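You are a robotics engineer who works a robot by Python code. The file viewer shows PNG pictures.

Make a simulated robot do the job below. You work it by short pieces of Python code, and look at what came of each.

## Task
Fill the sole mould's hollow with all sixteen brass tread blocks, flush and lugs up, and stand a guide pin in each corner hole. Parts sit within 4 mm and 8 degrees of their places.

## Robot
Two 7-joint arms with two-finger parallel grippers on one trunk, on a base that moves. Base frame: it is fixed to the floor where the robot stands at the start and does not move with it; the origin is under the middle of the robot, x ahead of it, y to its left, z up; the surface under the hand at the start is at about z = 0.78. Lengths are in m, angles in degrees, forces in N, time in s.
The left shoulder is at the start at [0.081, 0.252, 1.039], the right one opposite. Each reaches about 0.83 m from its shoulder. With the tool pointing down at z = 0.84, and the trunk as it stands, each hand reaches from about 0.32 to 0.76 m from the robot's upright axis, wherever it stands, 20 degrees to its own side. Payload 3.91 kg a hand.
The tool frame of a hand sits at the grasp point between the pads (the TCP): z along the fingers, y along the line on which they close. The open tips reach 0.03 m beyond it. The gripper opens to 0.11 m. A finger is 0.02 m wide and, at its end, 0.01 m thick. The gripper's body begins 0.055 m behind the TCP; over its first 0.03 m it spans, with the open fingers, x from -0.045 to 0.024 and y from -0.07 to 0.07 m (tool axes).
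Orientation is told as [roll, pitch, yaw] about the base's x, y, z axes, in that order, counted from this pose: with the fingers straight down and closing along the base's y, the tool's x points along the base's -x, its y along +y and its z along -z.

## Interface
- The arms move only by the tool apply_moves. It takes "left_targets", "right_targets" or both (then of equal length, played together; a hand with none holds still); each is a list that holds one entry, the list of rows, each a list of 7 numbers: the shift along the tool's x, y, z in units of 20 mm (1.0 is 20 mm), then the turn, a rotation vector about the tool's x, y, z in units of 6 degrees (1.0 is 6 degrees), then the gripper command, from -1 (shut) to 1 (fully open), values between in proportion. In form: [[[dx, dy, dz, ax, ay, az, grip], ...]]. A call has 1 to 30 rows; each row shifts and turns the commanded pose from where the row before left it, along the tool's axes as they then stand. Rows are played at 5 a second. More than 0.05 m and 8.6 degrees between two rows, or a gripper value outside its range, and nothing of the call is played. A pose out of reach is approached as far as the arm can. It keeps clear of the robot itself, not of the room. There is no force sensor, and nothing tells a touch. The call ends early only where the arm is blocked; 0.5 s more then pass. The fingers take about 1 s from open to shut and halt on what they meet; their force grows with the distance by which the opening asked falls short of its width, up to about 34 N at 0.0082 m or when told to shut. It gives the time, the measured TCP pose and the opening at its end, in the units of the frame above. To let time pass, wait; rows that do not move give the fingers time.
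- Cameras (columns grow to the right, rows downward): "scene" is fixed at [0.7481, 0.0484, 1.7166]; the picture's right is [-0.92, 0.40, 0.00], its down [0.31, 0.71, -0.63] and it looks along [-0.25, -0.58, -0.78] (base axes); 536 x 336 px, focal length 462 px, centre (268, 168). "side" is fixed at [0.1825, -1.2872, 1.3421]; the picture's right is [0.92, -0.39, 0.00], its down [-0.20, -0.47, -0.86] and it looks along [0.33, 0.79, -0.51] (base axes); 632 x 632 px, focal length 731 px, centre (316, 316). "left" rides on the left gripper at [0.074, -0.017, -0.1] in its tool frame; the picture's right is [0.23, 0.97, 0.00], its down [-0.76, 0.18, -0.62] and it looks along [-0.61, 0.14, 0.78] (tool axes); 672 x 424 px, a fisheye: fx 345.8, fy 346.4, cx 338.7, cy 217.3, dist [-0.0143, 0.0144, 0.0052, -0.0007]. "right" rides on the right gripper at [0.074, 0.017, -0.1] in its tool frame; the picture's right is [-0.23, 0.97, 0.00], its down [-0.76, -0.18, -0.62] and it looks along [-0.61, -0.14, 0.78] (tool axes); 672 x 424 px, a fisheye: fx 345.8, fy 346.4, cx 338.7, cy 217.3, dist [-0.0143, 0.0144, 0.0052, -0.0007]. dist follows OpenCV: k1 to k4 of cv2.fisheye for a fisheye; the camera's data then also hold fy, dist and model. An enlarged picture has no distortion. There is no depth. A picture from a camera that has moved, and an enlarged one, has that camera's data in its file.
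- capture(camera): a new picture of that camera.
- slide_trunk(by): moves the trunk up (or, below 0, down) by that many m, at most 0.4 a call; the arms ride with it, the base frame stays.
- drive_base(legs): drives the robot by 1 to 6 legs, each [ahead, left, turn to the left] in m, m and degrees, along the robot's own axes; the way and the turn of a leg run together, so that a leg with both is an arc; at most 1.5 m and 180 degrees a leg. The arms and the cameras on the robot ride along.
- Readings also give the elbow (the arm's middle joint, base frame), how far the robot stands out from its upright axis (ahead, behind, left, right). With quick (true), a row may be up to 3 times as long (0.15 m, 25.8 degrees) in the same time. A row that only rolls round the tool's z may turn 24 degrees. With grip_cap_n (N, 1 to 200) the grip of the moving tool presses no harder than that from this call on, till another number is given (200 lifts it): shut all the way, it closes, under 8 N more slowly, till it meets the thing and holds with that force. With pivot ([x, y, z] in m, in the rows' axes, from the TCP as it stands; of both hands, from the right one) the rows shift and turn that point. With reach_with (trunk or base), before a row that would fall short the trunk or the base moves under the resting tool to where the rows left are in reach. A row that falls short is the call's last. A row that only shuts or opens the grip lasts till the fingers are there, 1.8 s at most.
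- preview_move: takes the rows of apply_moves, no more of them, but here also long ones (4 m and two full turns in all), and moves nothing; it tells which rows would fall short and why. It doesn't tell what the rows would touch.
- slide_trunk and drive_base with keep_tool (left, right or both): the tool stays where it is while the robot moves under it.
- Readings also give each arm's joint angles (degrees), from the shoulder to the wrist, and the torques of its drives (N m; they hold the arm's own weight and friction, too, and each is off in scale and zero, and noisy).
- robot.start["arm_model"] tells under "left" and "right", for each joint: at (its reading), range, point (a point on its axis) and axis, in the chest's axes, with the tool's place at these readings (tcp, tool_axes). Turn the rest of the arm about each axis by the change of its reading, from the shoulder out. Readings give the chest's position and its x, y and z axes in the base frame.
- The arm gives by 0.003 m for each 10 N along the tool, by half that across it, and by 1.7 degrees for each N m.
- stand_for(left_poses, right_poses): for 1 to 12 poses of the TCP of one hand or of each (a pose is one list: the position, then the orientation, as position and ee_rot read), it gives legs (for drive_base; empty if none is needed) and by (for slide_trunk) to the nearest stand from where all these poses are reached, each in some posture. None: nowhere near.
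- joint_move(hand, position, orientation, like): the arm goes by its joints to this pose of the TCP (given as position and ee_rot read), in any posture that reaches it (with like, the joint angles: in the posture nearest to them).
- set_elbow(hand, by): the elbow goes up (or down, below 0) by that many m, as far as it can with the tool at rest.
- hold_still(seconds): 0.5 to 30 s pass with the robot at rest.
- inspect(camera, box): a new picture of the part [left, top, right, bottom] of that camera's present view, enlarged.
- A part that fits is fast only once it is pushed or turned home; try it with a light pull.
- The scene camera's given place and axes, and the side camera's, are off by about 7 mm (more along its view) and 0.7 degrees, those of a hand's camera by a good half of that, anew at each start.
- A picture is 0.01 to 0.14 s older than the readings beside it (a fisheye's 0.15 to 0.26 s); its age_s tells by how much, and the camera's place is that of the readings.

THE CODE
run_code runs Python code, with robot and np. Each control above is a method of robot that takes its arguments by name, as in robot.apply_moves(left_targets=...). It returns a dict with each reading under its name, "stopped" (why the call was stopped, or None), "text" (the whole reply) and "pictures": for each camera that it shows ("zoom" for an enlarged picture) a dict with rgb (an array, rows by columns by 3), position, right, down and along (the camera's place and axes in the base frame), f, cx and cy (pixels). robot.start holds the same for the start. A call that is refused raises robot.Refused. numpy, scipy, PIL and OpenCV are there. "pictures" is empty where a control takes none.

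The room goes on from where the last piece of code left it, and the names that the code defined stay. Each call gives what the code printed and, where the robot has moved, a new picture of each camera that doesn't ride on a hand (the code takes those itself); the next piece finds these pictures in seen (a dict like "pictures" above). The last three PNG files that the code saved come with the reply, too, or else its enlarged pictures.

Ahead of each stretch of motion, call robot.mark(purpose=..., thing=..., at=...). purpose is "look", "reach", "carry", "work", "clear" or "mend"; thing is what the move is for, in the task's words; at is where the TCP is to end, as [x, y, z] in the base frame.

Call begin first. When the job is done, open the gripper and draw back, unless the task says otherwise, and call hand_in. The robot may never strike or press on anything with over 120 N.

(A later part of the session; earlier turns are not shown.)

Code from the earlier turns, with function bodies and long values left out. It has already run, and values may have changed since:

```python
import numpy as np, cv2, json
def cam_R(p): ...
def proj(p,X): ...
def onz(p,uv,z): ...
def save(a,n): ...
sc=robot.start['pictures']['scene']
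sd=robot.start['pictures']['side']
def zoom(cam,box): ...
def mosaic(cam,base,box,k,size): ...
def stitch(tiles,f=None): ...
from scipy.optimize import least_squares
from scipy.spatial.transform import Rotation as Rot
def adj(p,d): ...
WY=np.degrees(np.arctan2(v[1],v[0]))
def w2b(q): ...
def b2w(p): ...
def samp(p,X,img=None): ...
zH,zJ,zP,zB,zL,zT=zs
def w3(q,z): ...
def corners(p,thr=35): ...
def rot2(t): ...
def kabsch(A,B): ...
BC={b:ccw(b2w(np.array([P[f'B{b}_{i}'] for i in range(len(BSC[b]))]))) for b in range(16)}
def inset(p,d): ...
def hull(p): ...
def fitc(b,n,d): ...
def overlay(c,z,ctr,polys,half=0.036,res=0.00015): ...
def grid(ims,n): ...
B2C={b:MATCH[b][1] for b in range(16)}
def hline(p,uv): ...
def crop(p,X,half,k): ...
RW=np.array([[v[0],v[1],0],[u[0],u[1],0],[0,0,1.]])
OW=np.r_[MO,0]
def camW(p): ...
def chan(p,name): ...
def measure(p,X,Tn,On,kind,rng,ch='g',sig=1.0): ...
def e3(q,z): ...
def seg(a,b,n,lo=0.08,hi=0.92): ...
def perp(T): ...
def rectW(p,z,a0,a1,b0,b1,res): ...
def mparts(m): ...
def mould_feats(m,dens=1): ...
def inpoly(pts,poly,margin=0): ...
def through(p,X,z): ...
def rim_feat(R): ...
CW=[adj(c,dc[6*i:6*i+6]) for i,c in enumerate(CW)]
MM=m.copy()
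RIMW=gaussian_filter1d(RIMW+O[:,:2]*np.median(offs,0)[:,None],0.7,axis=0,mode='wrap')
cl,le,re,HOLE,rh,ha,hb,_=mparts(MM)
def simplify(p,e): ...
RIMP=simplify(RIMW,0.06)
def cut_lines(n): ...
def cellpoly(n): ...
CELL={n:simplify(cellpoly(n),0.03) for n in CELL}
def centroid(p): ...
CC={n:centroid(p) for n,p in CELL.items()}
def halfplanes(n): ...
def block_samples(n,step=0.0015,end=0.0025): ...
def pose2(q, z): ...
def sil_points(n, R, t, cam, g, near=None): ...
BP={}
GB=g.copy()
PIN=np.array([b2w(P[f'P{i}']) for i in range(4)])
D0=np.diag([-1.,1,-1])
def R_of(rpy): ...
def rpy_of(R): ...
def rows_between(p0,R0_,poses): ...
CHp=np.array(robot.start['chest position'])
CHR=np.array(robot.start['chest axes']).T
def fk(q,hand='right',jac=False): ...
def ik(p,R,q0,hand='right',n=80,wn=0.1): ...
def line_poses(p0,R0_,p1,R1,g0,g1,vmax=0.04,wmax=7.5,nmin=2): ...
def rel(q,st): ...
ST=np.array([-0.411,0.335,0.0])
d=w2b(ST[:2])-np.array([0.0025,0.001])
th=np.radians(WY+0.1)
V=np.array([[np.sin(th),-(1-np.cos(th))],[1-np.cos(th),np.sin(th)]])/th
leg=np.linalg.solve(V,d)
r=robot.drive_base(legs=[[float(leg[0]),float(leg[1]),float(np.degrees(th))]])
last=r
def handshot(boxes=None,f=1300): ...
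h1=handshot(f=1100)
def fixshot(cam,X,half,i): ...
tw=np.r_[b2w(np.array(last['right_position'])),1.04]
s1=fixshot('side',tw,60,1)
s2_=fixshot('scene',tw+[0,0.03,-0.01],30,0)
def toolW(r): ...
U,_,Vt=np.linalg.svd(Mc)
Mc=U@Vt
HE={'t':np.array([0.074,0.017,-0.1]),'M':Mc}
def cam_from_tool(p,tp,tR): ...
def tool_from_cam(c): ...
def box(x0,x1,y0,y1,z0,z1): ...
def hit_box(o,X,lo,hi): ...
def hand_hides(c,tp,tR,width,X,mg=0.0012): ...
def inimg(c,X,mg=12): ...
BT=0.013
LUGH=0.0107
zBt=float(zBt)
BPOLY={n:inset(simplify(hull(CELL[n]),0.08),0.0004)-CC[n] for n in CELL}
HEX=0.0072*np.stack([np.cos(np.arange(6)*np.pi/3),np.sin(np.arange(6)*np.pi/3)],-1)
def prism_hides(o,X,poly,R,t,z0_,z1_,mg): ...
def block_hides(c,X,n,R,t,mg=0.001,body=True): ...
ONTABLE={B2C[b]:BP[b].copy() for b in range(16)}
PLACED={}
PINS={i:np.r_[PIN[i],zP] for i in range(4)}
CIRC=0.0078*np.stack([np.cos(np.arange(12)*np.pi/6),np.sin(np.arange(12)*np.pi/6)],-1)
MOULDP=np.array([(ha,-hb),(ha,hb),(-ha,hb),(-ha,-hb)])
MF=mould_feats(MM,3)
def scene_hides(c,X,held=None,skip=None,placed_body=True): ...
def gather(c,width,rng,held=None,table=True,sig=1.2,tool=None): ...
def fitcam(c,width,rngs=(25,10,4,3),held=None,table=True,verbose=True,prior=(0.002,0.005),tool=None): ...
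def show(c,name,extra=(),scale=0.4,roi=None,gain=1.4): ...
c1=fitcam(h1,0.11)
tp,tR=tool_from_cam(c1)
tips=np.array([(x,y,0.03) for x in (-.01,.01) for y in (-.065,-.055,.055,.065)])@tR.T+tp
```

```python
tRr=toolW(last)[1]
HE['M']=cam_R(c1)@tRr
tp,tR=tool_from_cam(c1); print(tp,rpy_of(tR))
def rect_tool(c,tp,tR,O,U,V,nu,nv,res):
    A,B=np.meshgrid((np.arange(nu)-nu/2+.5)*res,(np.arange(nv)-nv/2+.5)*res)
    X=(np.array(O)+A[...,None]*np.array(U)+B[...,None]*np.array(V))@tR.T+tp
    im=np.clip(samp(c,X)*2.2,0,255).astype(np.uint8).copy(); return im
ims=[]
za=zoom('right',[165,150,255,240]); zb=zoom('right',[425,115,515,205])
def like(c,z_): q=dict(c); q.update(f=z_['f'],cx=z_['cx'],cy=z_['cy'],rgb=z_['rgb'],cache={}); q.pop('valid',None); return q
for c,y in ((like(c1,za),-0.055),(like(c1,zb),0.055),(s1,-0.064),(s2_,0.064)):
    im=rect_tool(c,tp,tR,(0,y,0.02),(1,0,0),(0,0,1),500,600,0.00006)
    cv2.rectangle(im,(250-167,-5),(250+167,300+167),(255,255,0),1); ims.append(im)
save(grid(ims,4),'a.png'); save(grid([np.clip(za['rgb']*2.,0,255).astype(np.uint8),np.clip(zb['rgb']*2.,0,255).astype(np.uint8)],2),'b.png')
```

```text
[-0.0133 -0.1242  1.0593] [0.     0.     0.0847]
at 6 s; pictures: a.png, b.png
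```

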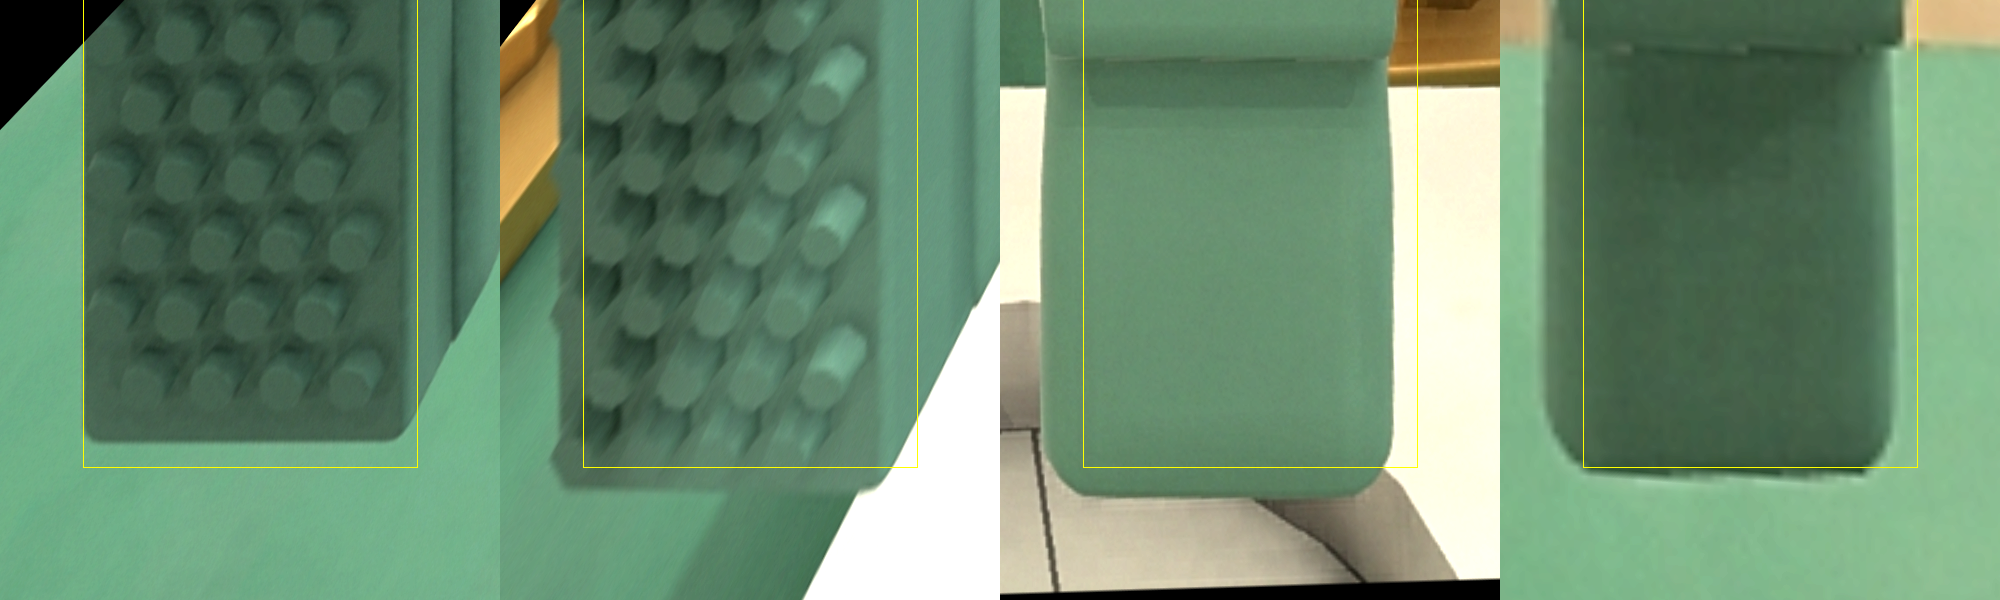

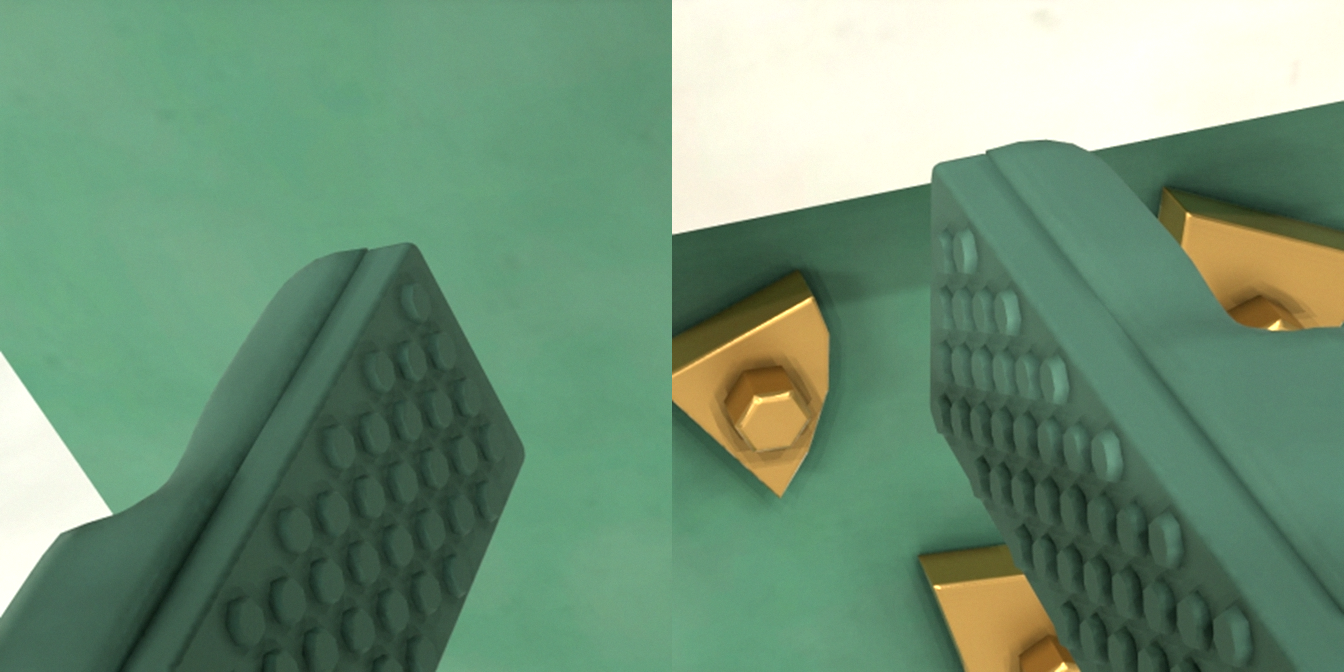

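```python
HE['t']=np.array([0.07585,0.01777,-0.1012])
tp,tR=tool_from_cam(c1); print(tp)
def polydist(A,B):
    def d(Pp,Q):
        E=np.roll(Q,-1,0)-Q; t=np.clip(((Pp[:,None]-Q)*E).sum(2)/(E*E).sum(1),0,1); return np.linalg.norm(Pp[:,None]-Q-t[...,None]*E,axis=2).min()
    inter=cv2.intersectConvexConvex((A*1000).astype(np.float32),(B*1000).astype(np.float32))[0]
    return -np.sqrt(inter)/1000 if inter>0 else min(d(A,B),d(B,A))
def foot(c,yaw,w):
    return np.array([(0.0105,-w/2-0.01),(0.0105,w/2+0.01),(-0.0105,w/2+0.01),(-0.0105,-w/2-0.01)])@rot2(np.radians(yaw)).T+c
C2B={n:b for b,n in B2C.items()}
for n in sorted(CELL,key=lambda n:(n[1],n[0])):
    o=[]
    for psi in (0,60,120):
        d=sorted((polydist(foot(CC[n],psi,0.019),HEX+CC[k]),k) for k in CELL if k!=n); o.append(f'{psi}: {d[0][0]*1000:5.1f} {d[0][1]} {d[1][0]*1000:5.1f} {d[1][1]}')
    print(n,(CC[n]*1000).round(0),'B',C2B[n],round(np.degrees(BP[C2B[n]][2])),' | '.join(o))
```

```text
[-0.0114 -0.125   1.0581]
F0 [  13. -124.] B 9 56 0:   9.7 F1  13.0 N0 | 60:   2.1 N0  16.7 F1 | 120:   2.7 N0  10.4 F1
N0 [ -17. -122.] B 15 166 0:   8.9 N1  13.0 F0 | 60:   2.1 F0  12.4 N1 | 120:   2.7 F0  12.2 N1
F1 [ 21. -88.] B 14 -174 0:   9.7 F0  15.0 F2 | 60:   8.8 N1  16.7 F0 | 120:   9.0 N1  10.4 F0
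N1 [-17. -87.] B 1 -167 0:   7.3 N2   8.9 N0 | 60:   8.8 F1   9.3 N2 | 120:   9.0 F1  12.2 N0
F2 [ 19. -48.] B 13 63 0:   4.0 F3  15.0 F1 | 60:   7.9 F3  12.7 N2 | 120:   8.3 F3  12.1 N2
N2 [-21. -54.] B 0 -29 0:   7.3 N1  12.5 N3 | 60:   9.3 N1  12.7 F2 | 120:  12.1 F2  12.6 N1
F3 [ 19. -18.] B 4 -8 0:   4.0 F2  12.9 F4 | 60:   7.9 F2   9.8 N3 | 120:   8.3 F2  10.1 N3
N3 [-20. -16.] B 5 68 0:   8.8 N4  12.5 N2 | 60:   9.6 N4   9.8 F3 | 120:  10.1 F3  15.1 N2
F4 [25. 21.] B 6 177 0:   8.0 F5  12.9 F3 | 60:  10.6 F5  18.9 F3 | 120:  12.5 F5  13.6 F3
N4 [-26.  19.] B 8 42 0:   8.8 N3  10.0 N5 | 60:   9.6 N3  15.0 N5 | 120:  11.6 N5  15.2 N3
F5 [24. 54.] B 10 -176 0:   8.0 F4  12.0 F6 | 60:  10.6 F4  15.5 F6 | 120:  12.5 F4  14.5 F6
N5 [-23.  55.] B 12 171 0:   5.3 N6  10.0 N4 | 60:   9.5 N6  15.0 N4 | 120:   8.8 N6  11.6 N4
F6 [25. 92.] B 11 39 0:   7.2 F7  12.0 F5 | 60:   7.9 F7  15.5 F5 | 120:  14.5 F5  16.9 F7
N6 [-22.  86.] B 3 6 0:   5.3 N5   9.3 N7 | 60:   9.5 N5  14.3 N7 | 120:   8.8 N5  11.0 N7
F7 [ 12. 125.] B 2 27 0:   7.2 F6  13.4 N7 | 60:   4.0 N7   7.9 F6 | 120:   3.3 N7  16.9 F6
N7 [-19. 121.] B 7 0 0:   9.3 N6  13.4 F7 | 60:   4.0 F7  14.3 N6 | 120:   3.3 F7  11.0 N6
at 6 s; pictures: none, as the robot has not moved
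```

```python
def setchest(r):
    global CHp,CHR
    CHp=np.array(r['chest position']); CHR=np.array(r['chest axes']).T
setchest(last)
def RWt(yaw,tilt=0.0):
    # tool orientation in W: yaw about z, tilt about the closing axis (tips lean away from the camera side for tilt>0)
    return Rot.from_euler('z',yaw,degrees=True).as_matrix()@Rot.from_euler('y',-tilt,degrees=True).as_matrix()@D0
def toB(p,R): return RW.T@p+OW,RW.T@R
def atB(p): return [round(float(x),4) for x in RW.T@np.asarray(p)+OW]
b=2; phi=np.degrees(BP[b][2]); pw=np.r_[BP[b][:2],0.905]; pb,Rb=toB(pw,RWt(phi))
qa=np.array(last['right_joint angles']); qb,e,pt=ik(pb,Rb,[120,55,-80,95,90,-95,10],wn=0.03); print(qb.round(1),e,pt[3])
for t in np.linspace(0,1,9):
    p_,R_,pt=fk(qa+(qb-qa)*t); print((RW@(p_-OW)).round(3),rpy_of(RW@R_).round(0),(RW@(pt[3]-OW)).round(2))
print(rpy_of(Rb),RWt(0,10)[:,2])
```

```text
[126.2  57.7 -83.6  92.   91.6 -98.5   8.1] 1.2109218194211918e-16 [ 0.227  -0.7956  1.0489]
[-0.012 -0.128  1.058] [-0.  0.  0.] [-0.3  -0.22  1.17]
[-0.019 -0.166  1.029] [ 5. -1. -4.] [-0.32 -0.24  1.13]
[-0.017 -0.184  0.991] [10. -1. -6.] [-0.32 -0.25  1.09]
[-0.004 -0.183  0.952] [14. -1. -4.] [-0.31 -0.25  1.05]
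[ 0.02  -0.164  0.919] [16. -1. -1.] [-0.28 -0.25  1.02]
[ 0.05  -0.133  0.897] [16. -1.  5.] [-0.24 -0.24  1.01]
[ 0.081 -0.097  0.887] [14. -1. 12.] [-0.2  -0.22  1.  ]
[ 0.112 -0.061  0.89 ] [ 8. -1. 20.] [-0.16 -0.21  1.02]
[ 0.139 -0.034  0.905] [-0.  0. 27.] [-0.13 -0.18  1.05]
[0.     0.     6.3302] [ 0.1736  0.     -0.9848]
at 6 s; pictures: none, as the robot has not moved
```

```python
pw=np.r_[BP[b][:2],0.925]; pb,Rb=toB(pw,RWt(phi)); qb,e,pt=ik(pb,Rb,qb,wn=0.02); print(qb.round(1))
robot.mark(purpose='reach',thing='brass tread block (toe, far side)',at=atB(np.r_[BP[b][:2],zBt+0.032]))
r=robot.joint_move(hand='right',position=[float(x) for x in pb],orientation=[float(x) for x in rpy_of(Rb)],like=[float(x) for x in qb]); print(r['text'])
last=r; cmd=[pw.copy(),RWt(phi)]; GRIP=1.0
LOG=[]
def look(width,held=None,boxes=None,f=1100,rngs=(20,8,4,3),table=True,verbose=True):
    h=handshot(boxes,f); c=fitcam(cam_from_tool(h,cmd[0]+ERR[0],ERR[1]@cmd[1]),width,rngs,held,table,verbose)
    tp,tR=tool_from_cam(c); rp,rR=toolW(last)
    if verbose: print('vis-cmd mm',((tp-cmd[0])*1000).round(2),'deg',Rot.from_matrix(tR@cmd[1].T).as_rotvec(degrees=True).round(2),'| read-cmd',((rp-cmd[0])*1000).round(2),Rot.from_matrix(rR@cmd[1].T).as_rotvec(degrees=True).round(2))
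    LOG.append((cmd[0].copy(),cmd[1].copy(),tp,tR,rp,rR,last['right_joint angles']))
    return c,tp,tR
ERR=[np.zeros(3),np.eye(3)]
c,tp,tR=look(0.11); show(c,'a.png',scale=0.45)
```

```text
[ 129.5   57.3  -84.8   91.3   93.4 -100.     8. ]
time: 10.0
left_position: [0.6168, -0.0046, 1.059]
left_ee_rot: [0.0, 0.0, -20.0]
left_width: 0.11
left_joint angles: [154.6, 72.1, -85.4, 118.5, 116.5, -114.5, 52.6]
left_joint torques: [8.91, -6.16, 7.6, -3.16, 0.04, -0.03, 0.12]
left_elbow: [0.5086, 0.2465, 1.1082]
right_position: [0.5276, -0.7483, 0.9247]
right_ee_rot: [0.2, 0.1, 6.2]
right_width: 0.11
right_joint angles: [125.2, 57.1, -79.6, 91.1, 91.3, -101.8, 8.0]
right_joint torques: [16.03, -0.64, 8.87, -0.51, 0.06, -0.13, -0.07]
right_elbow: [0.23, -0.7937, 1.0502]
trunk travel left (down, up): [-0.298, 0.216]
robot x, y, heading: [0.1422, -0.215, -20.1]
stands out: [0.603, 0.315, 0.628, 0.586]
chest position: [0.1987, -0.2344, 1.0516]
chest axes: [[0.7829, -0.286, -0.5525], [0.3432, 0.9393, 0.0], [0.5189, -0.1896, 0.8335]]
fitcam n 1453 {'line': 277, 'hole': 144, 'outer': 232, 'rim': 176, 'N2': 66, 'N1': 95, 'F7': 71, 'N6': 75, 'F3': 53, 'N3': 13, 'N4': 105, 'F0': 43, 'N5': 71, 'F2': 32} med 0.19 inl 0.9 shift mm [-0.35  1.7   0.73] deg [-0.    0.16 -0.23] sd [0.02 0.02 0.01]
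vis-cmd mm [-0.56  1.39  0.52] deg [-0.    0.16 -0.23] | read-cmd [-1.21  0.23 -0.3 ] [ 0.13  0.18 -0.13]
at 10 s; pictures: scene, side, a.png
```

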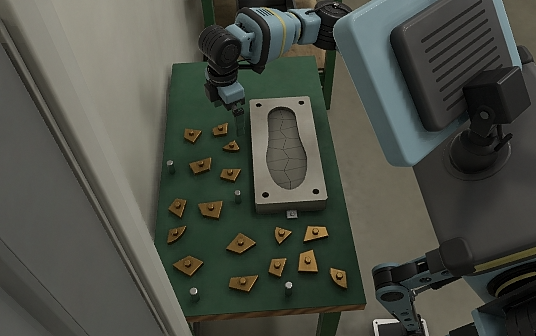

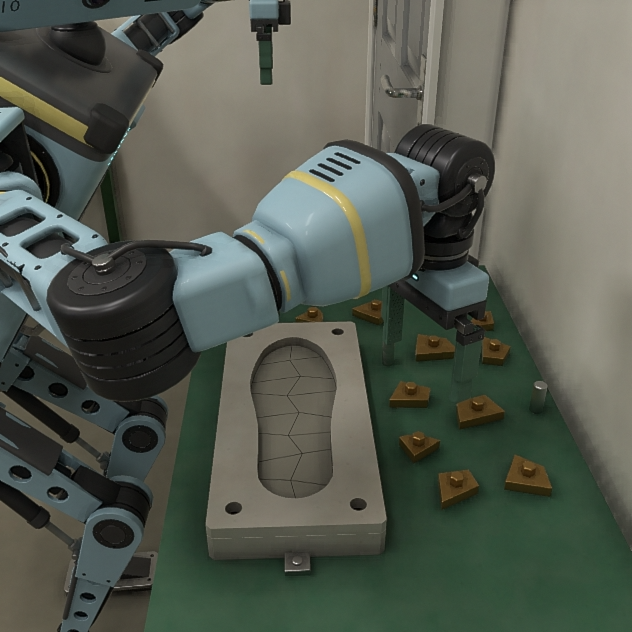

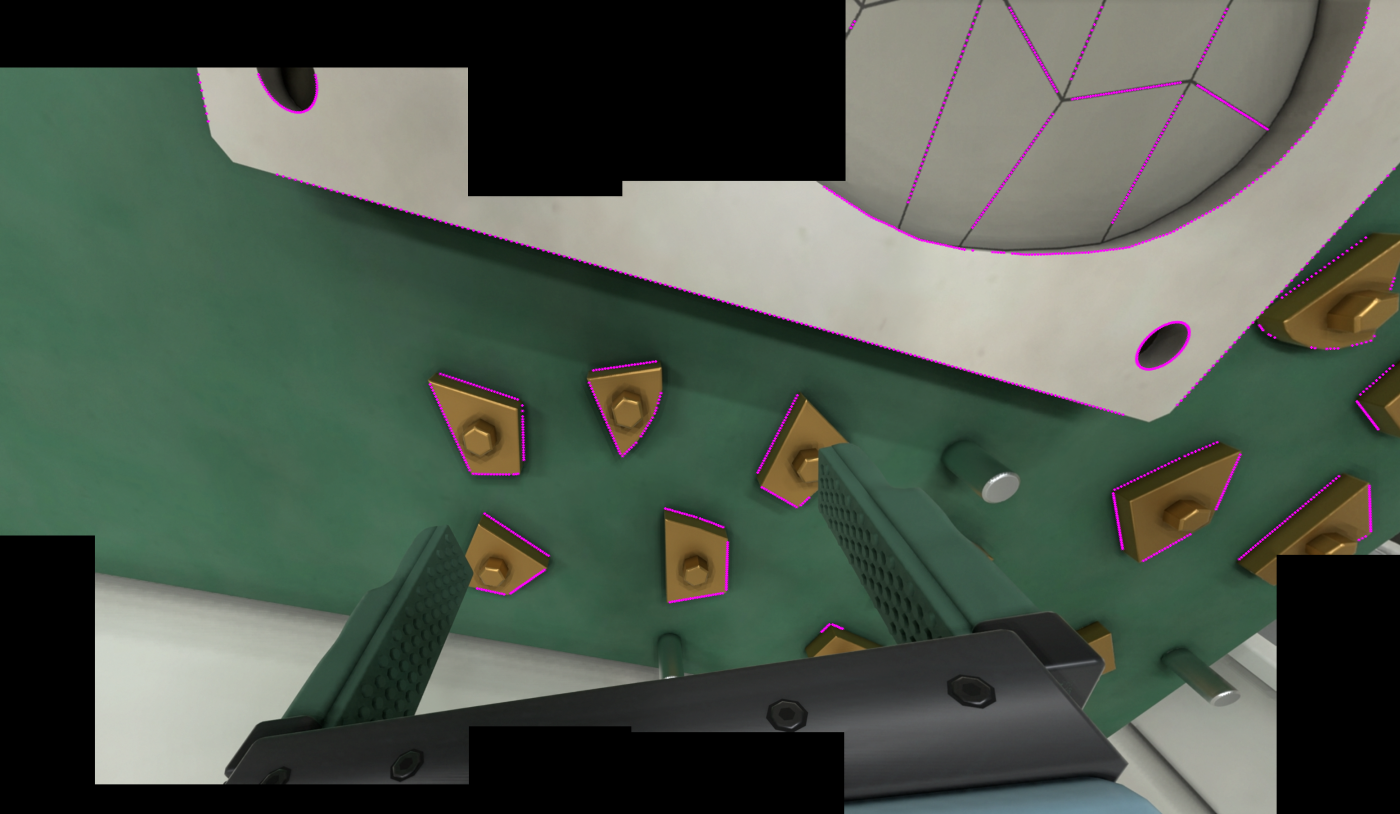

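```python
def gv(w): return float(np.clip(2*w/0.11-1,-1,1))
def go(poses,check=True,**kw):
    global last,cmd,GRIP
    rows=rows_between(cmd[0],cmd[1],poses)
    assert len(rows)<=30,len(rows)
    if check:
        t=robot.preview_move(right_targets=[rows])['text']
        if 'every row is in reach' not in t: raise RuntimeError('preview: '+t)
    r=robot.apply_moves(right_targets=[rows],**kw); last=r
    cmd=[poses[-1][0].copy(),poses[-1][1].copy()]; GRIP=poses[-1][2]
    rp,rR=toolW(r)
    print(f"[{len(rows)} rows] t={r['time']} stopped={r['stopped']} w={r['right_width']} q={r['right_joint angles']} read-cmd",((rp-cmd[0])*1000).round(1))
    if r['stopped'] or 'short' in r['text'] or 'block' in r['text']: print(r['text']); raise RuntimeError('stopped')
    return r
def seterr(tp,tR):
    global ERR
    ERR=[tp-cmd[0],tR@cmd[1].T]
def aim(p,R): return p-ERR[0],ERR[1].T@R
seterr(tp,tR)
WOPEN=0.024
p1,R1=aim(np.r_[BP[b][:2],zBt+0.0318],RWt(phi))
ps=line_poses(cmd[0],cmd[1],p1,R1,1,1,vmax=0.018)
ps=[(p_,R_,gv(WOPEN)) for p_,R_,_ in ps]
print(len(ps))
go(ps)
c,tp,tR=look(WOPEN); print((tp-np.r_[BP[b][:2],zBt+0.03])*1000,rpy_of(tR),phi)
show(c,'a.png',scale=0.45)
```

```text
8
[8 rows] t=12.1 stopped=None w=0.0245 q=[117.4, 58.4, -84.5, 92.6, 86.5, -90.2, 7.4] read-cmd [ 0.9 -0.6  1.8]
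fitcam n 460 {'line': 49, 'outer': 164, 'rim': 112, 'N1': 87, 'F3': 48} med 0.2 inl 0.87 shift mm [ 0.65 -1.12 -0.42] deg [-0.15  0.06  0.11] sd [0.03 0.04 0.02]
vis-cmd mm [-0.06  0.14 -0.03] deg [-0.16  0.22 -0.12] | read-cmd [ 0.86 -0.61  1.75] [0.04 0.07 0.04]
[ 0.5054 -1.2529  1.2469] [-0.1093  0.1234 26.7209] 26.614910057974427
at 12 s; pictures: scene, side, a.png
```

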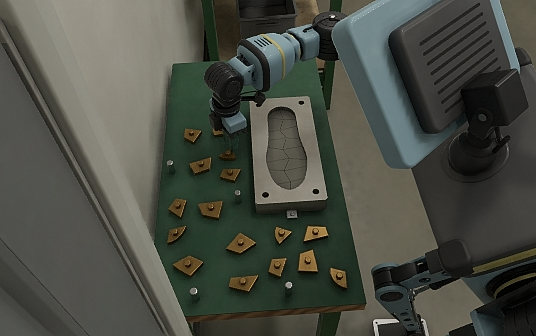

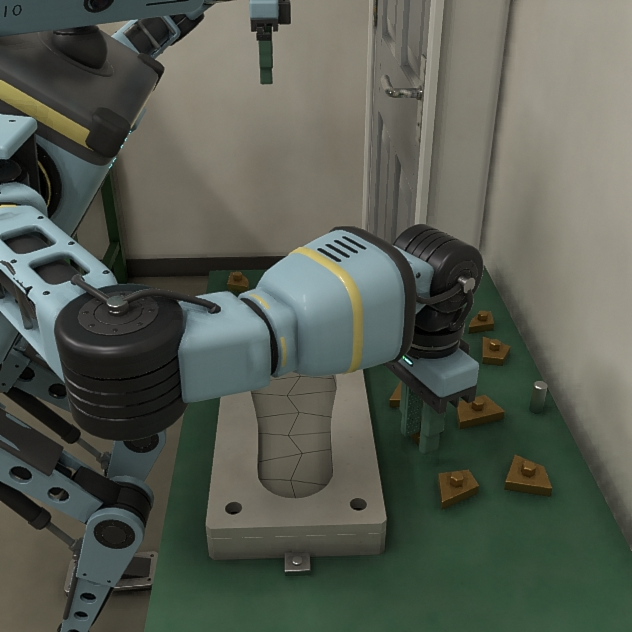

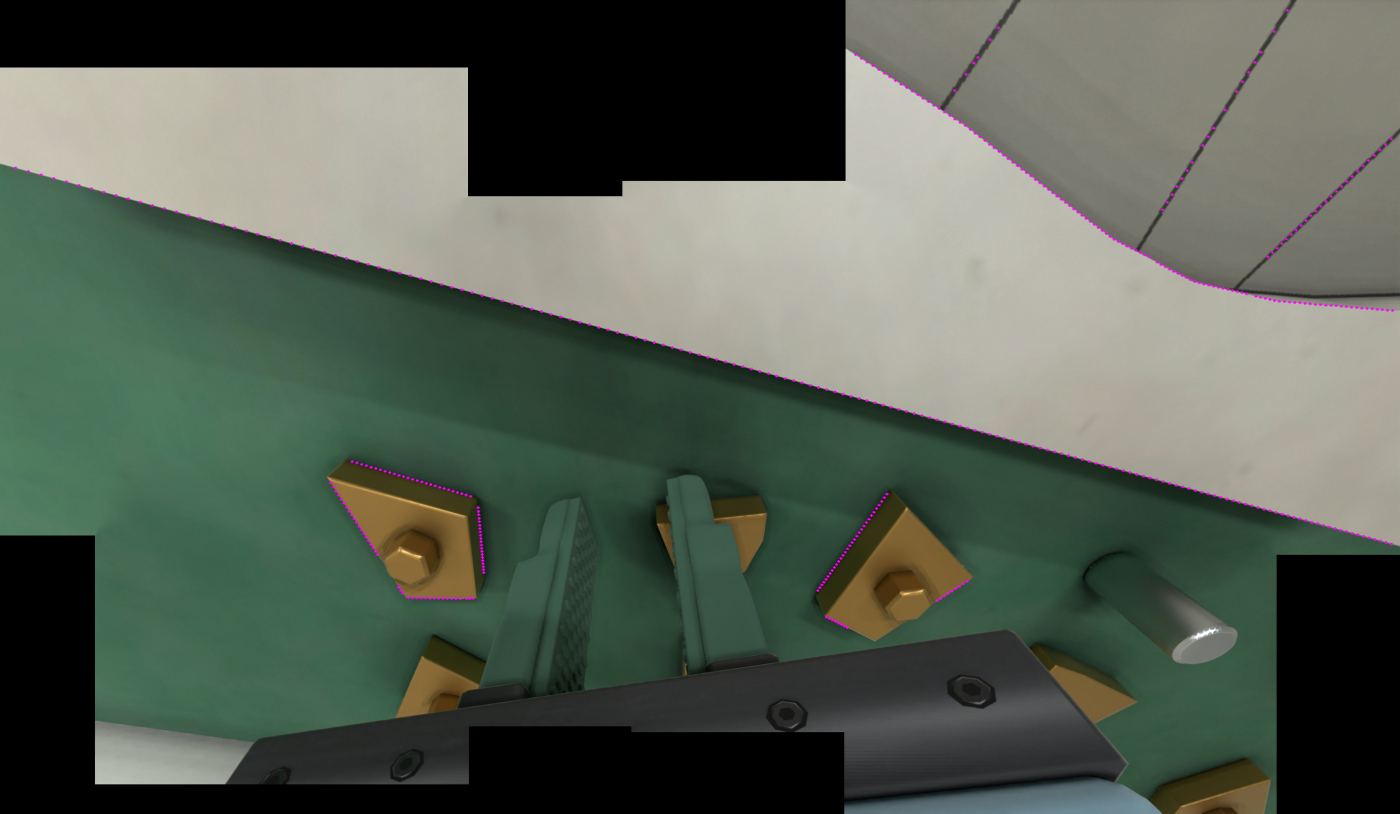

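```python
print(onz(c,np.array([(657,507),(767,514),(688,672)])/0.45,zBt),BP[2],BPOLY['F7']@rot2(BP[2][2]).T+BP[2][:2])
z_=zoom('right',[280,150,420,290]); save(np.clip(z_['rgb']*1.6,0,255).astype(np.uint8),'a.png')
sA=fixshot('scene',[0.145,-0.02,0.80],28,0); save(np.clip(sA['rgb']*1.6,0,255).astype(np.uint8),'b.png')
sB=fixshot('side',[0.145,-0.02,0.80],53,1); save(np.clip(sB['rgb']*1.6,0,255).astype(np.uint8),'c.png')
print(last['text'])
```

```text
[[ 0.1349 -0.0282  0.7944]
 [ 0.129   0.0051  0.7944]
 [ 0.2035  0.0041  0.7944]] [ 0.1389 -0.0341  0.4645] [[ 0.1192 -0.0235]
 [ 0.1314 -0.0548]
 [ 0.1643 -0.0312]
 [ 0.1546 -0.0255]
 [ 0.1528 -0.0249]
 [ 0.1406 -0.0211]
 [ 0.1356 -0.0208]
 [ 0.1285 -0.0207]
 [ 0.1266 -0.021 ]
 [ 0.12   -0.023 ]]
time: 12.1
left_position: [0.6175, -0.0038, 1.06]
left_ee_rot: [0.0, -0.2, -20.0]
left_width: 0.11
left_joint angles: [155.2, 71.8, -85.0, 118.0, 116.9, -115.1, 52.8]
left_joint torques: [8.46, -6.47, 7.05, -2.84, -0.03, 0.14, 0.18]
left_elbow: [0.5135, 0.2459, 1.107]
right_position: [0.5293, -0.7513, 0.8274]
right_ee_rot: [0.0, -0.1, 6.6]
right_width: 0.0245
right_joint angles: [117.4, 58.4, -84.5, 92.6, 86.5, -90.2, 7.4]
right_joint torques: [14.78, 1.73, 8.73, 0.06, 0.07, 0.02, -0.05]
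right_elbow: [0.2234, -0.7935, 1.0161]
right joints allow a turn about the tool's z of: [160.0, -180.0]
trunk travel left (down, up): [-0.298, 0.216]
robot x, y, heading: [0.1422, -0.215, -20.1]
stands out: [0.603, 0.316, 0.628, 0.589]
chest position: [0.1985, -0.2347, 1.0476]
chest axes: [[0.781, -0.2853, -0.5555], [0.3432, 0.9393, 0.0], [0.5218, -0.1907, 0.8315]]
at 12 s; pictures: a.png, b.png, c.png
```

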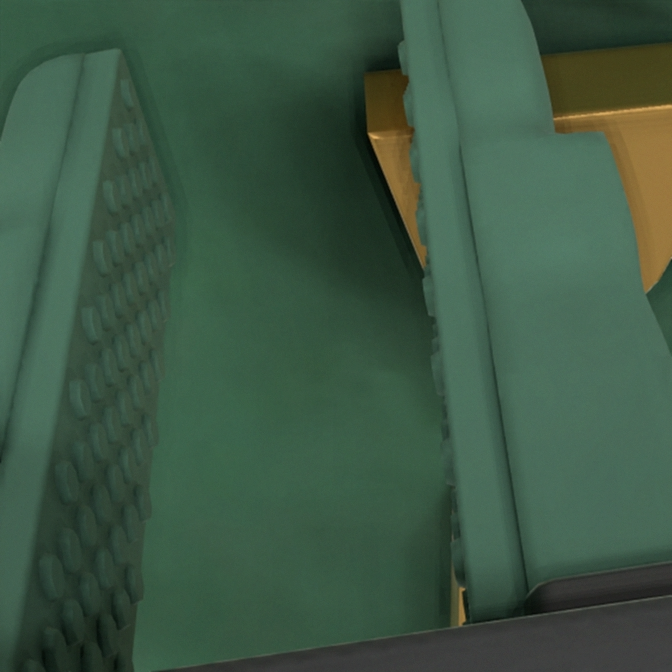

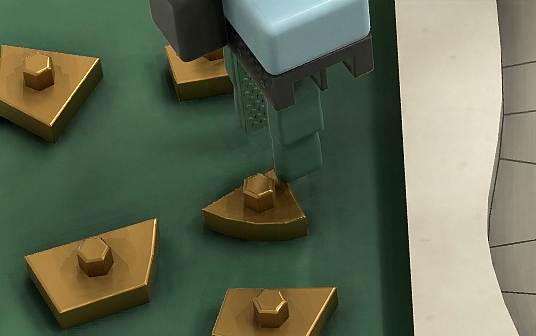

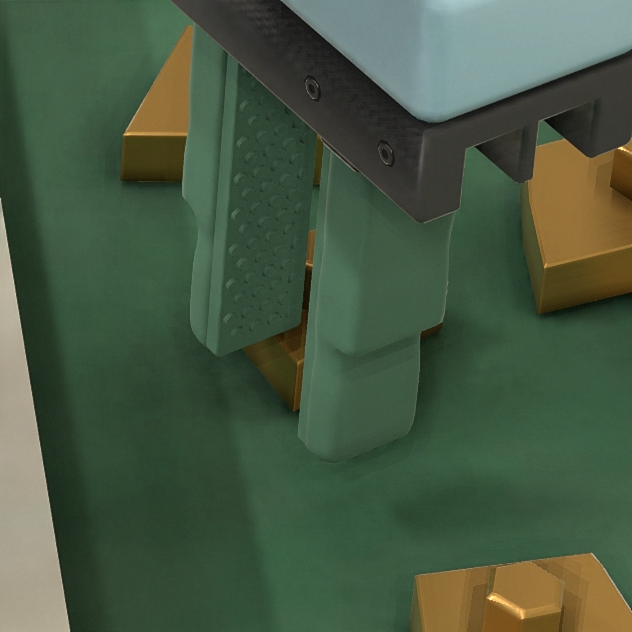

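```python
def fit_block2d(n,cams,q0,z,rngs=(20,8,3,2.5),tool=None,width=None,skipvis=True,verbose=True):
    q=np.array(q0,float)
    for rng in rngs:
        ob=[]
        for c_ in cams:
            R,t=pose2(q,z); X,T,O,near,ang=sil_points(n,R,t,c_,GB)
            ok=inimg(c_,X,6)&(np.abs(ang)>0.05)&~scene_hides(c_,X,skip=n)&~block_hides(c_,X,n,R,t,body=False)
            if z<0.8: ok&=~prism_hides(c_['position'],X,MOULDP,np.eye(3),np.array([0,0,zH]),-0.05,0,0.001)
            if tool is not None: ok&=~hand_hides(c_,tool[0],tool[1],width,X)
            if ok.sum()==0: continue
            qq,nn,st,off=measure(c_,X[ok],T[ok],O[ok],'down',rng,'rg',max(1.0,rng/8)); gd=st>3
            idx=np.where(ok)[0][gd]; ob.append((c_,idx,near,qq[gd],nn[gd]))
        sc_=max(0.4,rng/8)
        def f(x): return np.concatenate([((proj(c_,sil_points(n,*pose2(x,z),c_,GB,near)[0][idx])-qq)*nn).sum(1)/sc_ for c_,idx,near,qq,nn in ob]+[(x-q)/[0.01,0.01,0.2]])
        s_=least_squares(f,q,x_scale=[0.001,0.001,0.03],loss='cauchy'); q=s_.x
    rr=s_.fun[:-3]*sc_; inl=int(np.sum(np.abs(rr)<1.0))
    if verbose: print(n,'n',len(rr),'inl',inl,'pose',(q[:2]*1000).round(2),round(np.degrees(q[2]),2),'change',((q-q0)[:2]*1000).round(2),round(np.degrees(q[2]-q0[2]),2))
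    return q,inl,len(rr)
def scene_full():
    T=mosaic('scene',sc,[150,85,365,310],4,(536,336)); p=stitch(T); q=dict(CW[0]); q.update(f=p['f'],cx=p['cx'],cy=p['cy'],rgb=p['rgb'],cache={}); return q
cs=onz(sA,[(203,210),(277,170),(306,215)],zBt)[:,:2]; print(cs)
old=BC[2]; q0_=BP[2].copy(); q0_[:2]+=cs.mean(0)-old.mean(0)
qn,_,_=fit_block2d('F7',[sA,c],q0_,zBt,rngs=(8,4,2.5),tool=(tp,tR),width=WOPEN)
S=scene_full()
for n in ONTABLE:
    if n!='F7': fit_block2d(n,[S],ONTABLE[n],zBt,rngs=(4,2.5))
save(S['rgb'],'a.png')
```

```text
[[ 0.1737 -0.0027]
 [ 0.1411 -0.0233]
 [ 0.1289  0.0039]]
F7 n 77 inl 77 pose [148.71  -5.76] 25.92 change [ 0.15 -0.62] -0.7
N2 n 105 inl 105 pose [248.02 -87.46] -29.06 change [0.17 0.04] -0.1
N1 n 37 inl 30 pose [167.65 -99.68] -166.13 change [-0.93 -0.37] 0.96
N6 n 70 inl 70 pose [219.29  24.76] 6.17 change [ 0.1  -0.06] -0.09
F3 n 93 inl 93 pose [144.49  59.11] -8.25 change [0.09 0.08] 0.09
N3 n 99 inl 99 pose [271.25 150.15] 68.29 change [ 0.04 -0.01] 0.1
F4 n 102 inl 82 pose [191.06 162.59] 177.17 change [0.   0.06] -0.2
N7 n 75 inl 75 pose [272.76 225.41] -0.35 change [ 0.07 -0.01] 0.11
N4 n 115 inl 115 pose [123.29 263.03] 41.73 change [-0.04 -0.11] 0.12
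F0 n 60 inl 60 pose [ 29.73 246.  ] 55.28 change [ 0.04 -0.11] -0.34
F5 n 76 inl 73 pose [-47.99 248.4 ] -176.17 change [-0.13  0.1 ] -0.02
F6 n 108 inl 105 pose [239.55 307.49] 39.2 change [ 0.02 -0.03] 0.03
N5 n 84 inl 84 pose [121.13 357.97] 170.53 change [ 0.01 -0.07] -0.02
F2 n 60 inl 58 pose [ 45.69 325.71] 63.25 change [-0.02  0.02] -0.01
F1 n 61 inl 61 pose [-21.64 319.98] -173.93 change [0.11 0.07] -0.22
N0 n 77 inl 71 pose [-84.13 361.09] 165.72 change [ 0.13 -0.06] -0.12
at 12 s; pictures: a.png
```

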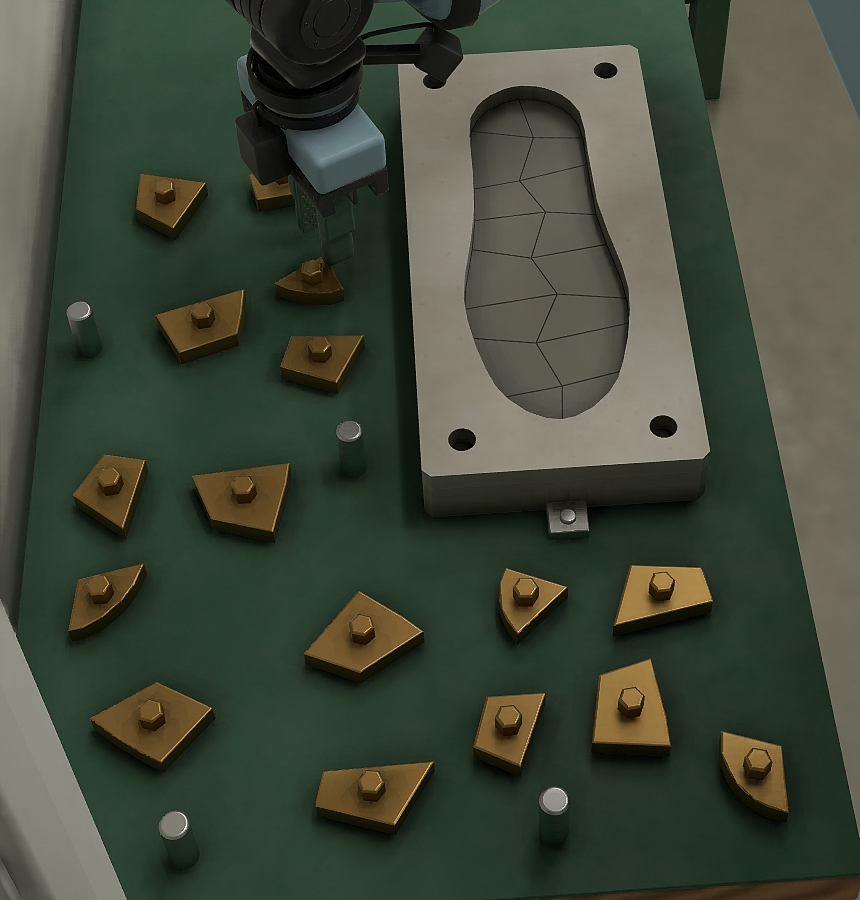

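```python
ONTABLE['F7']=qn
def trap(t,T,r):
    r=min(r,T/2); t=np.clip(t,0,T); vv=1/(T-r)
    return np.where(t<r,0.5*vv*t*t/r,np.where(t>T-r,1-0.5*vv*(T-t)**2/r,vv*(t-r/2)))
def yawtilt(R):
    e=Rot.from_matrix(R@D0).as_euler('ZYX',degrees=True); return e
YAW=[phi]
def arc(p1,R1,zc,zf0,zf1,g0=None,g1=None,dyaw=None,vh=0.043,vz=0.024,vd=0.02,p0=None,R0_=None):
    """rise to zc, cross once above zf0, be over the goal by the time it sinks through zf1 (times in rows)"""
    if p0 is None: p0,R0_=cmd
    g0=GRIP if g0 is None else g0; g1=g0 if g1 is None else g1
    e0=yawtilt(R0_); e1=yawtilt(R1); de=e1-e0; de[0]=(de[0]+180)%360-180
    if dyaw is not None: de[0]+=360*round((dyaw-de[0])/360)
    L=np.linalg.norm((p1-p0)[:2]); A=np.linalg.norm(de)
    hu=max(zc-p0[2],1e-6); hd=max(zc-p1[2],1e-6)
    Tu=hu/vz+1.2; Td=hd/vd+1.5; Th=max(L/vh,A/8.2,1.0)+1.8
    tt=np.linspace(0,1,200)
    t1=np.interp(np.clip((zf0-p0[2])/hu,0,1),trap(tt*Tu,Tu,1.2),tt*Tu); t2=np.interp(np.clip((zc-zf1)/hd,0,1),trap(tt*Td,Td,1.5),tt*Td)
    td=max(t1+Th-t2,Tu); Th=td+t2-t1; T=td+Td; n=int(np.ceil(T)); out=[]
    for i in range(1,n+1):
        t=T*i/n; s_=float(trap(t-t1,Th,1.8))
        p=p0+(p1-p0)*s_; p[2]=p0[2]+(zc-p0[2])*float(trap(t,Tu,1.2))-(zc-p1[2])*float(trap(t-td,Td,1.5))
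        R=Rot.from_euler('ZYX',e0+de*s_,degrees=True).as_matrix()@D0
        out.append((p,R,g1 if t>t1 else g0))
    return out
seterr(tp,tR)
n='F7'; q=ONTABLE[n]; phi=np.degrees(q[2])
p1,R1=aim(np.r_[q[:2],zBt+0.0318],RWt(phi))
ps=arc(p1,R1,zBt+0.052,zBt+0.046,zBt+0.047,vz=0.015,vd=0.012)
print(np.array([p[0] for p in ps])*1000)
robot.mark(purpose='mend',thing='brass tread block (toe, far side) that had shifted',at=atB(p1))
go(ps)
c,tp,tR=look(WOPEN); print((tp-np.r_[q[:2],zBt+0.03])*1000,rpy_of(tR),phi)
fit_block2d(n,[c],q,zBt,tool=(tp,tR),width=WOPEN)
show(c,'a.png',scale=0.7,roi=(900,900,2000,1600))
```

```text
[[139.4753 -35.4439 830.9758]
 [139.618  -34.9902 842.995 ]
 [142.7144 -25.1469 846.3665]
 [147.5824  -9.6715 845.6932]
 [148.7703  -5.8955 839.2513]
 [148.7703  -5.8955 829.6101]
 [148.7703  -5.8955 826.199 ]]
[7 rows] t=13.7 stopped=None w=0.0245 q=[116.7, 54.3, -83.4, 92.0, 85.9, -90.9, 11.6] read-cmd [ 0.9 -0.6 -0.7]
fitcam n 609 {'line': 27, 'outer': 156, 'rim': 95, 'N2': 75, 'N1': 85, 'F7': 47, 'N6': 32, 'F3': 77, 'F4': 4, 'N4': 11} med 0.35 inl 0.8 shift mm [-0.54  1.19  2.34] deg [ 0.01 -0.12 -0.05] sd [0.02 0.03 0.01]
vis-cmd mm [-0.36  1.28  2.47] deg [-0.14  0.09 -0.17] | read-cmd [ 0.9  -0.59 -0.7 ] [-0.2   0.08 -0.05]
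[-0.3017  1.1463  4.3047] [-0.0406 -0.1179 25.8657] 25.915855581147337
F7 n 47 inl 40 pose [148.7   -5.89] 25.91 change [-0.01 -0.13] -0.0
at 14 s; pictures: scene, side, a.png
```

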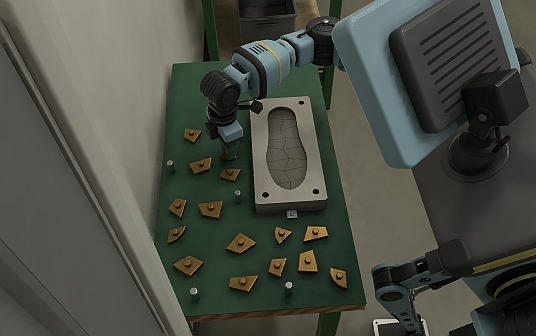

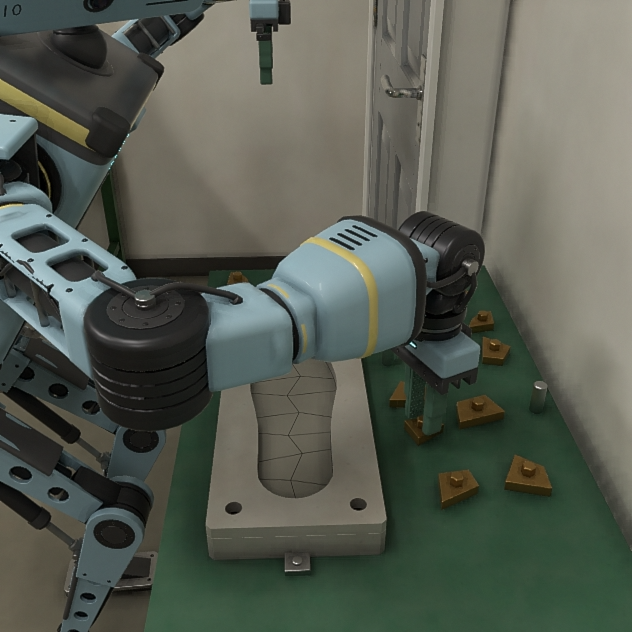

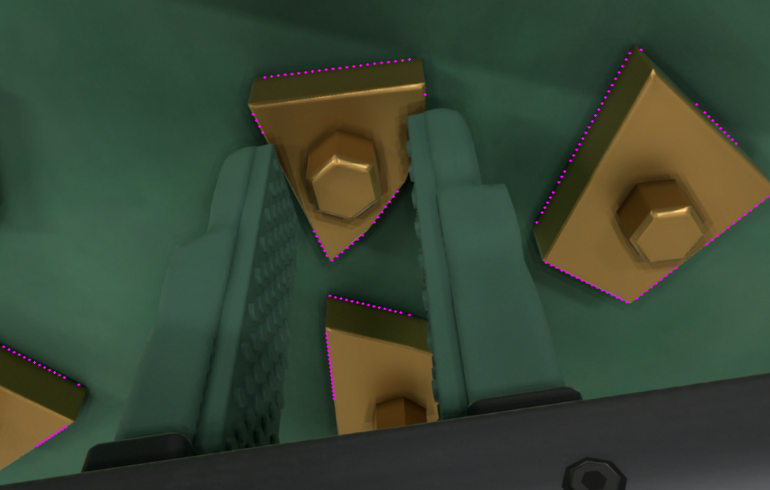

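```python
print([t['age_s'] for t in c['tiles']])
c,tp,tR=look(WOPEN); print((tp-np.r_[q[:2],zBt+0.03])*1000,rpy_of(tR),phi); print([t['age_s'] for t in c['tiles']])
r=robot.capture(camera='right'); print(r['text'])
```

```text
[0.168, 0.168, 0.168, 0.168, 0.168, 0.168, 0.168, 0.168]
fitcam n 605 {'line': 24, 'outer': 156, 'rim': 95, 'N2': 73, 'N1': 86, 'F7': 47, 'N6': 30, 'F3': 79, 'F4': 4, 'N4': 11} med 0.35 inl 0.82 shift mm [-0.53  1.19  2.34] deg [ 0.01 -0.12 -0.05] sd [0.02 0.03 0.01]
vis-cmd mm [-0.36  1.28  2.47] deg [-0.14  0.09 -0.17] | read-cmd [ 0.9  -0.59 -0.7 ] [-0.2   0.08 -0.05]
[-0.3017  1.1461  4.3041] [-0.042  -0.1169 25.8659] 25.915855581147337
[0.168, 0.168, 0.168, 0.168, 0.168, 0.168, 0.168, 0.168]
taken
at 14 s; pictures: 150_zoom.png, 151_zoom.png, 152_zoom.png
```

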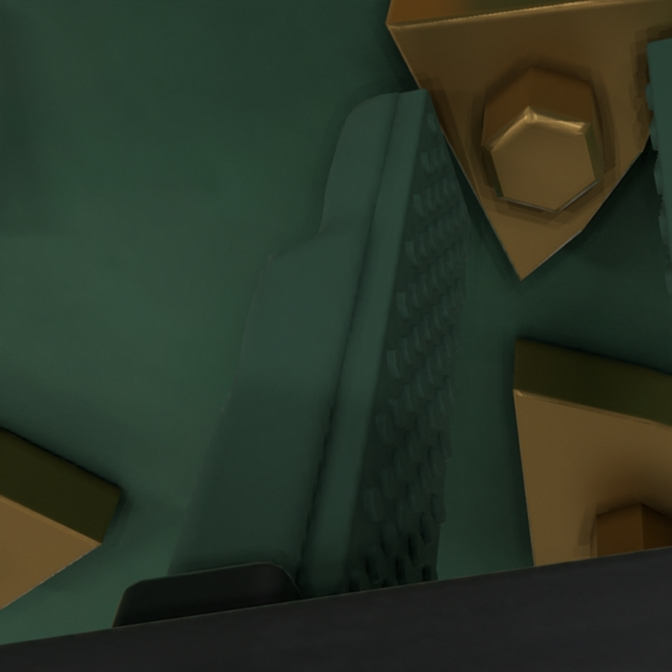

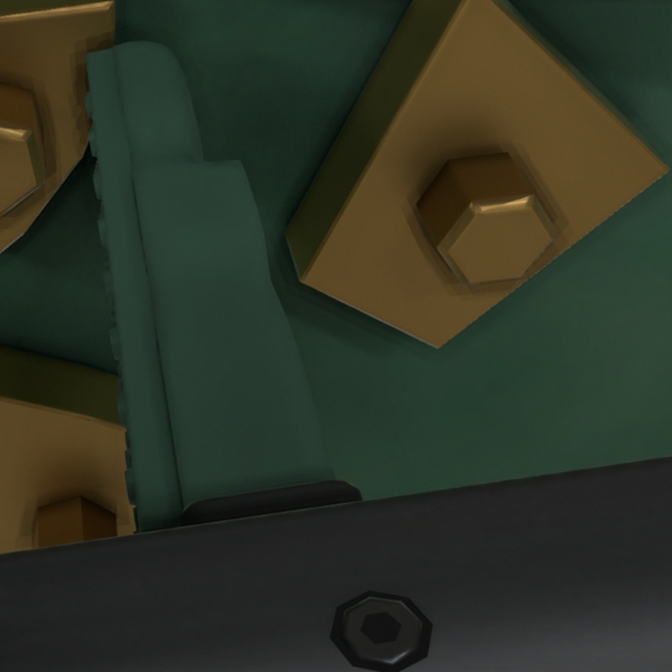

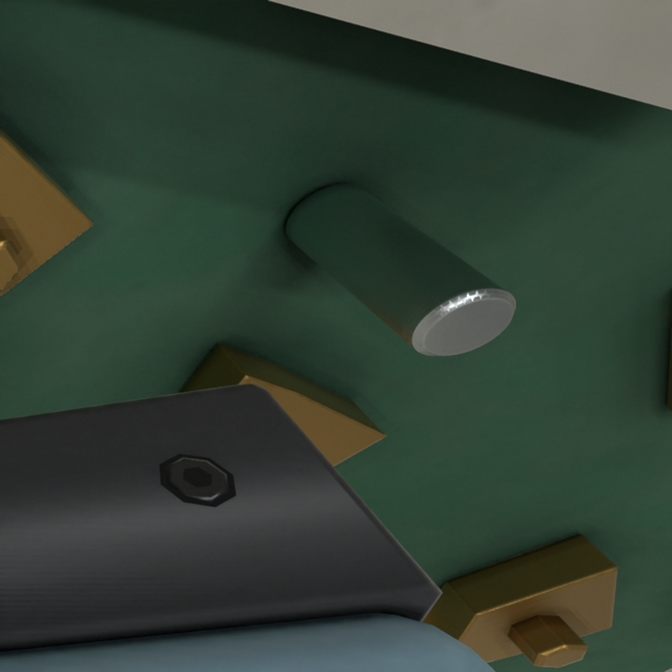

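```python
robot.mark(purpose='reach',thing='brass tread block (toe, far side)',at=atB(cmd[0]))
def hold(k,g=None): return [(cmd[0].copy(),cmd[1].copy(),GRIP if g is None else g)]*k
go(hold(2,-1.0),check=False)
WG=0.0125
c,tp,tR=look(WG); print((tp-np.r_[q[:2],zBt+0.03])*1000,rpy_of(tR),phi)
q2,_,_=fit_block2d(n,[c],q,zBt,tool=(tp,tR),width=WG)
z_=zoom('right',[270,150,410,290]); save(np.clip(z_['rgb']*1.6,0,255).astype(np.uint8),'a.png')
```

```text
[2 rows] t=14.5 stopped=None w=0.0121 q=[116.7, 54.3, -83.4, 92.0, 85.8, -90.9, 11.6] read-cmd [ 0.9 -0.5 -0.8]
fitcam n 554 {'line': 24, 'outer': 156, 'rim': 95, 'N2': 71, 'N1': 86, 'F7': 26, 'N6': 5, 'F3': 79, 'F4': 2, 'N4': 10} med 0.28 inl 0.8 shift mm [-0.42  1.26  1.33] deg [-0.01 -0.13 -0.04] sd [0.02 0.03 0.01]
vis-cmd mm [-0.24  1.33  1.46] deg [-0.17  0.09 -0.17] | read-cmd [ 0.86 -0.49 -0.8 ] [-0.2   0.08 -0.05]
[-0.1843  1.1882  3.2941] [-0.0639 -0.1102 25.873 ] 25.915855581147337
F7 n 33 inl 30 pose [148.14  -4.83] 25.75 change [-0.58  0.93] -0.17
at 15 s; pictures: scene, side, a.png
```

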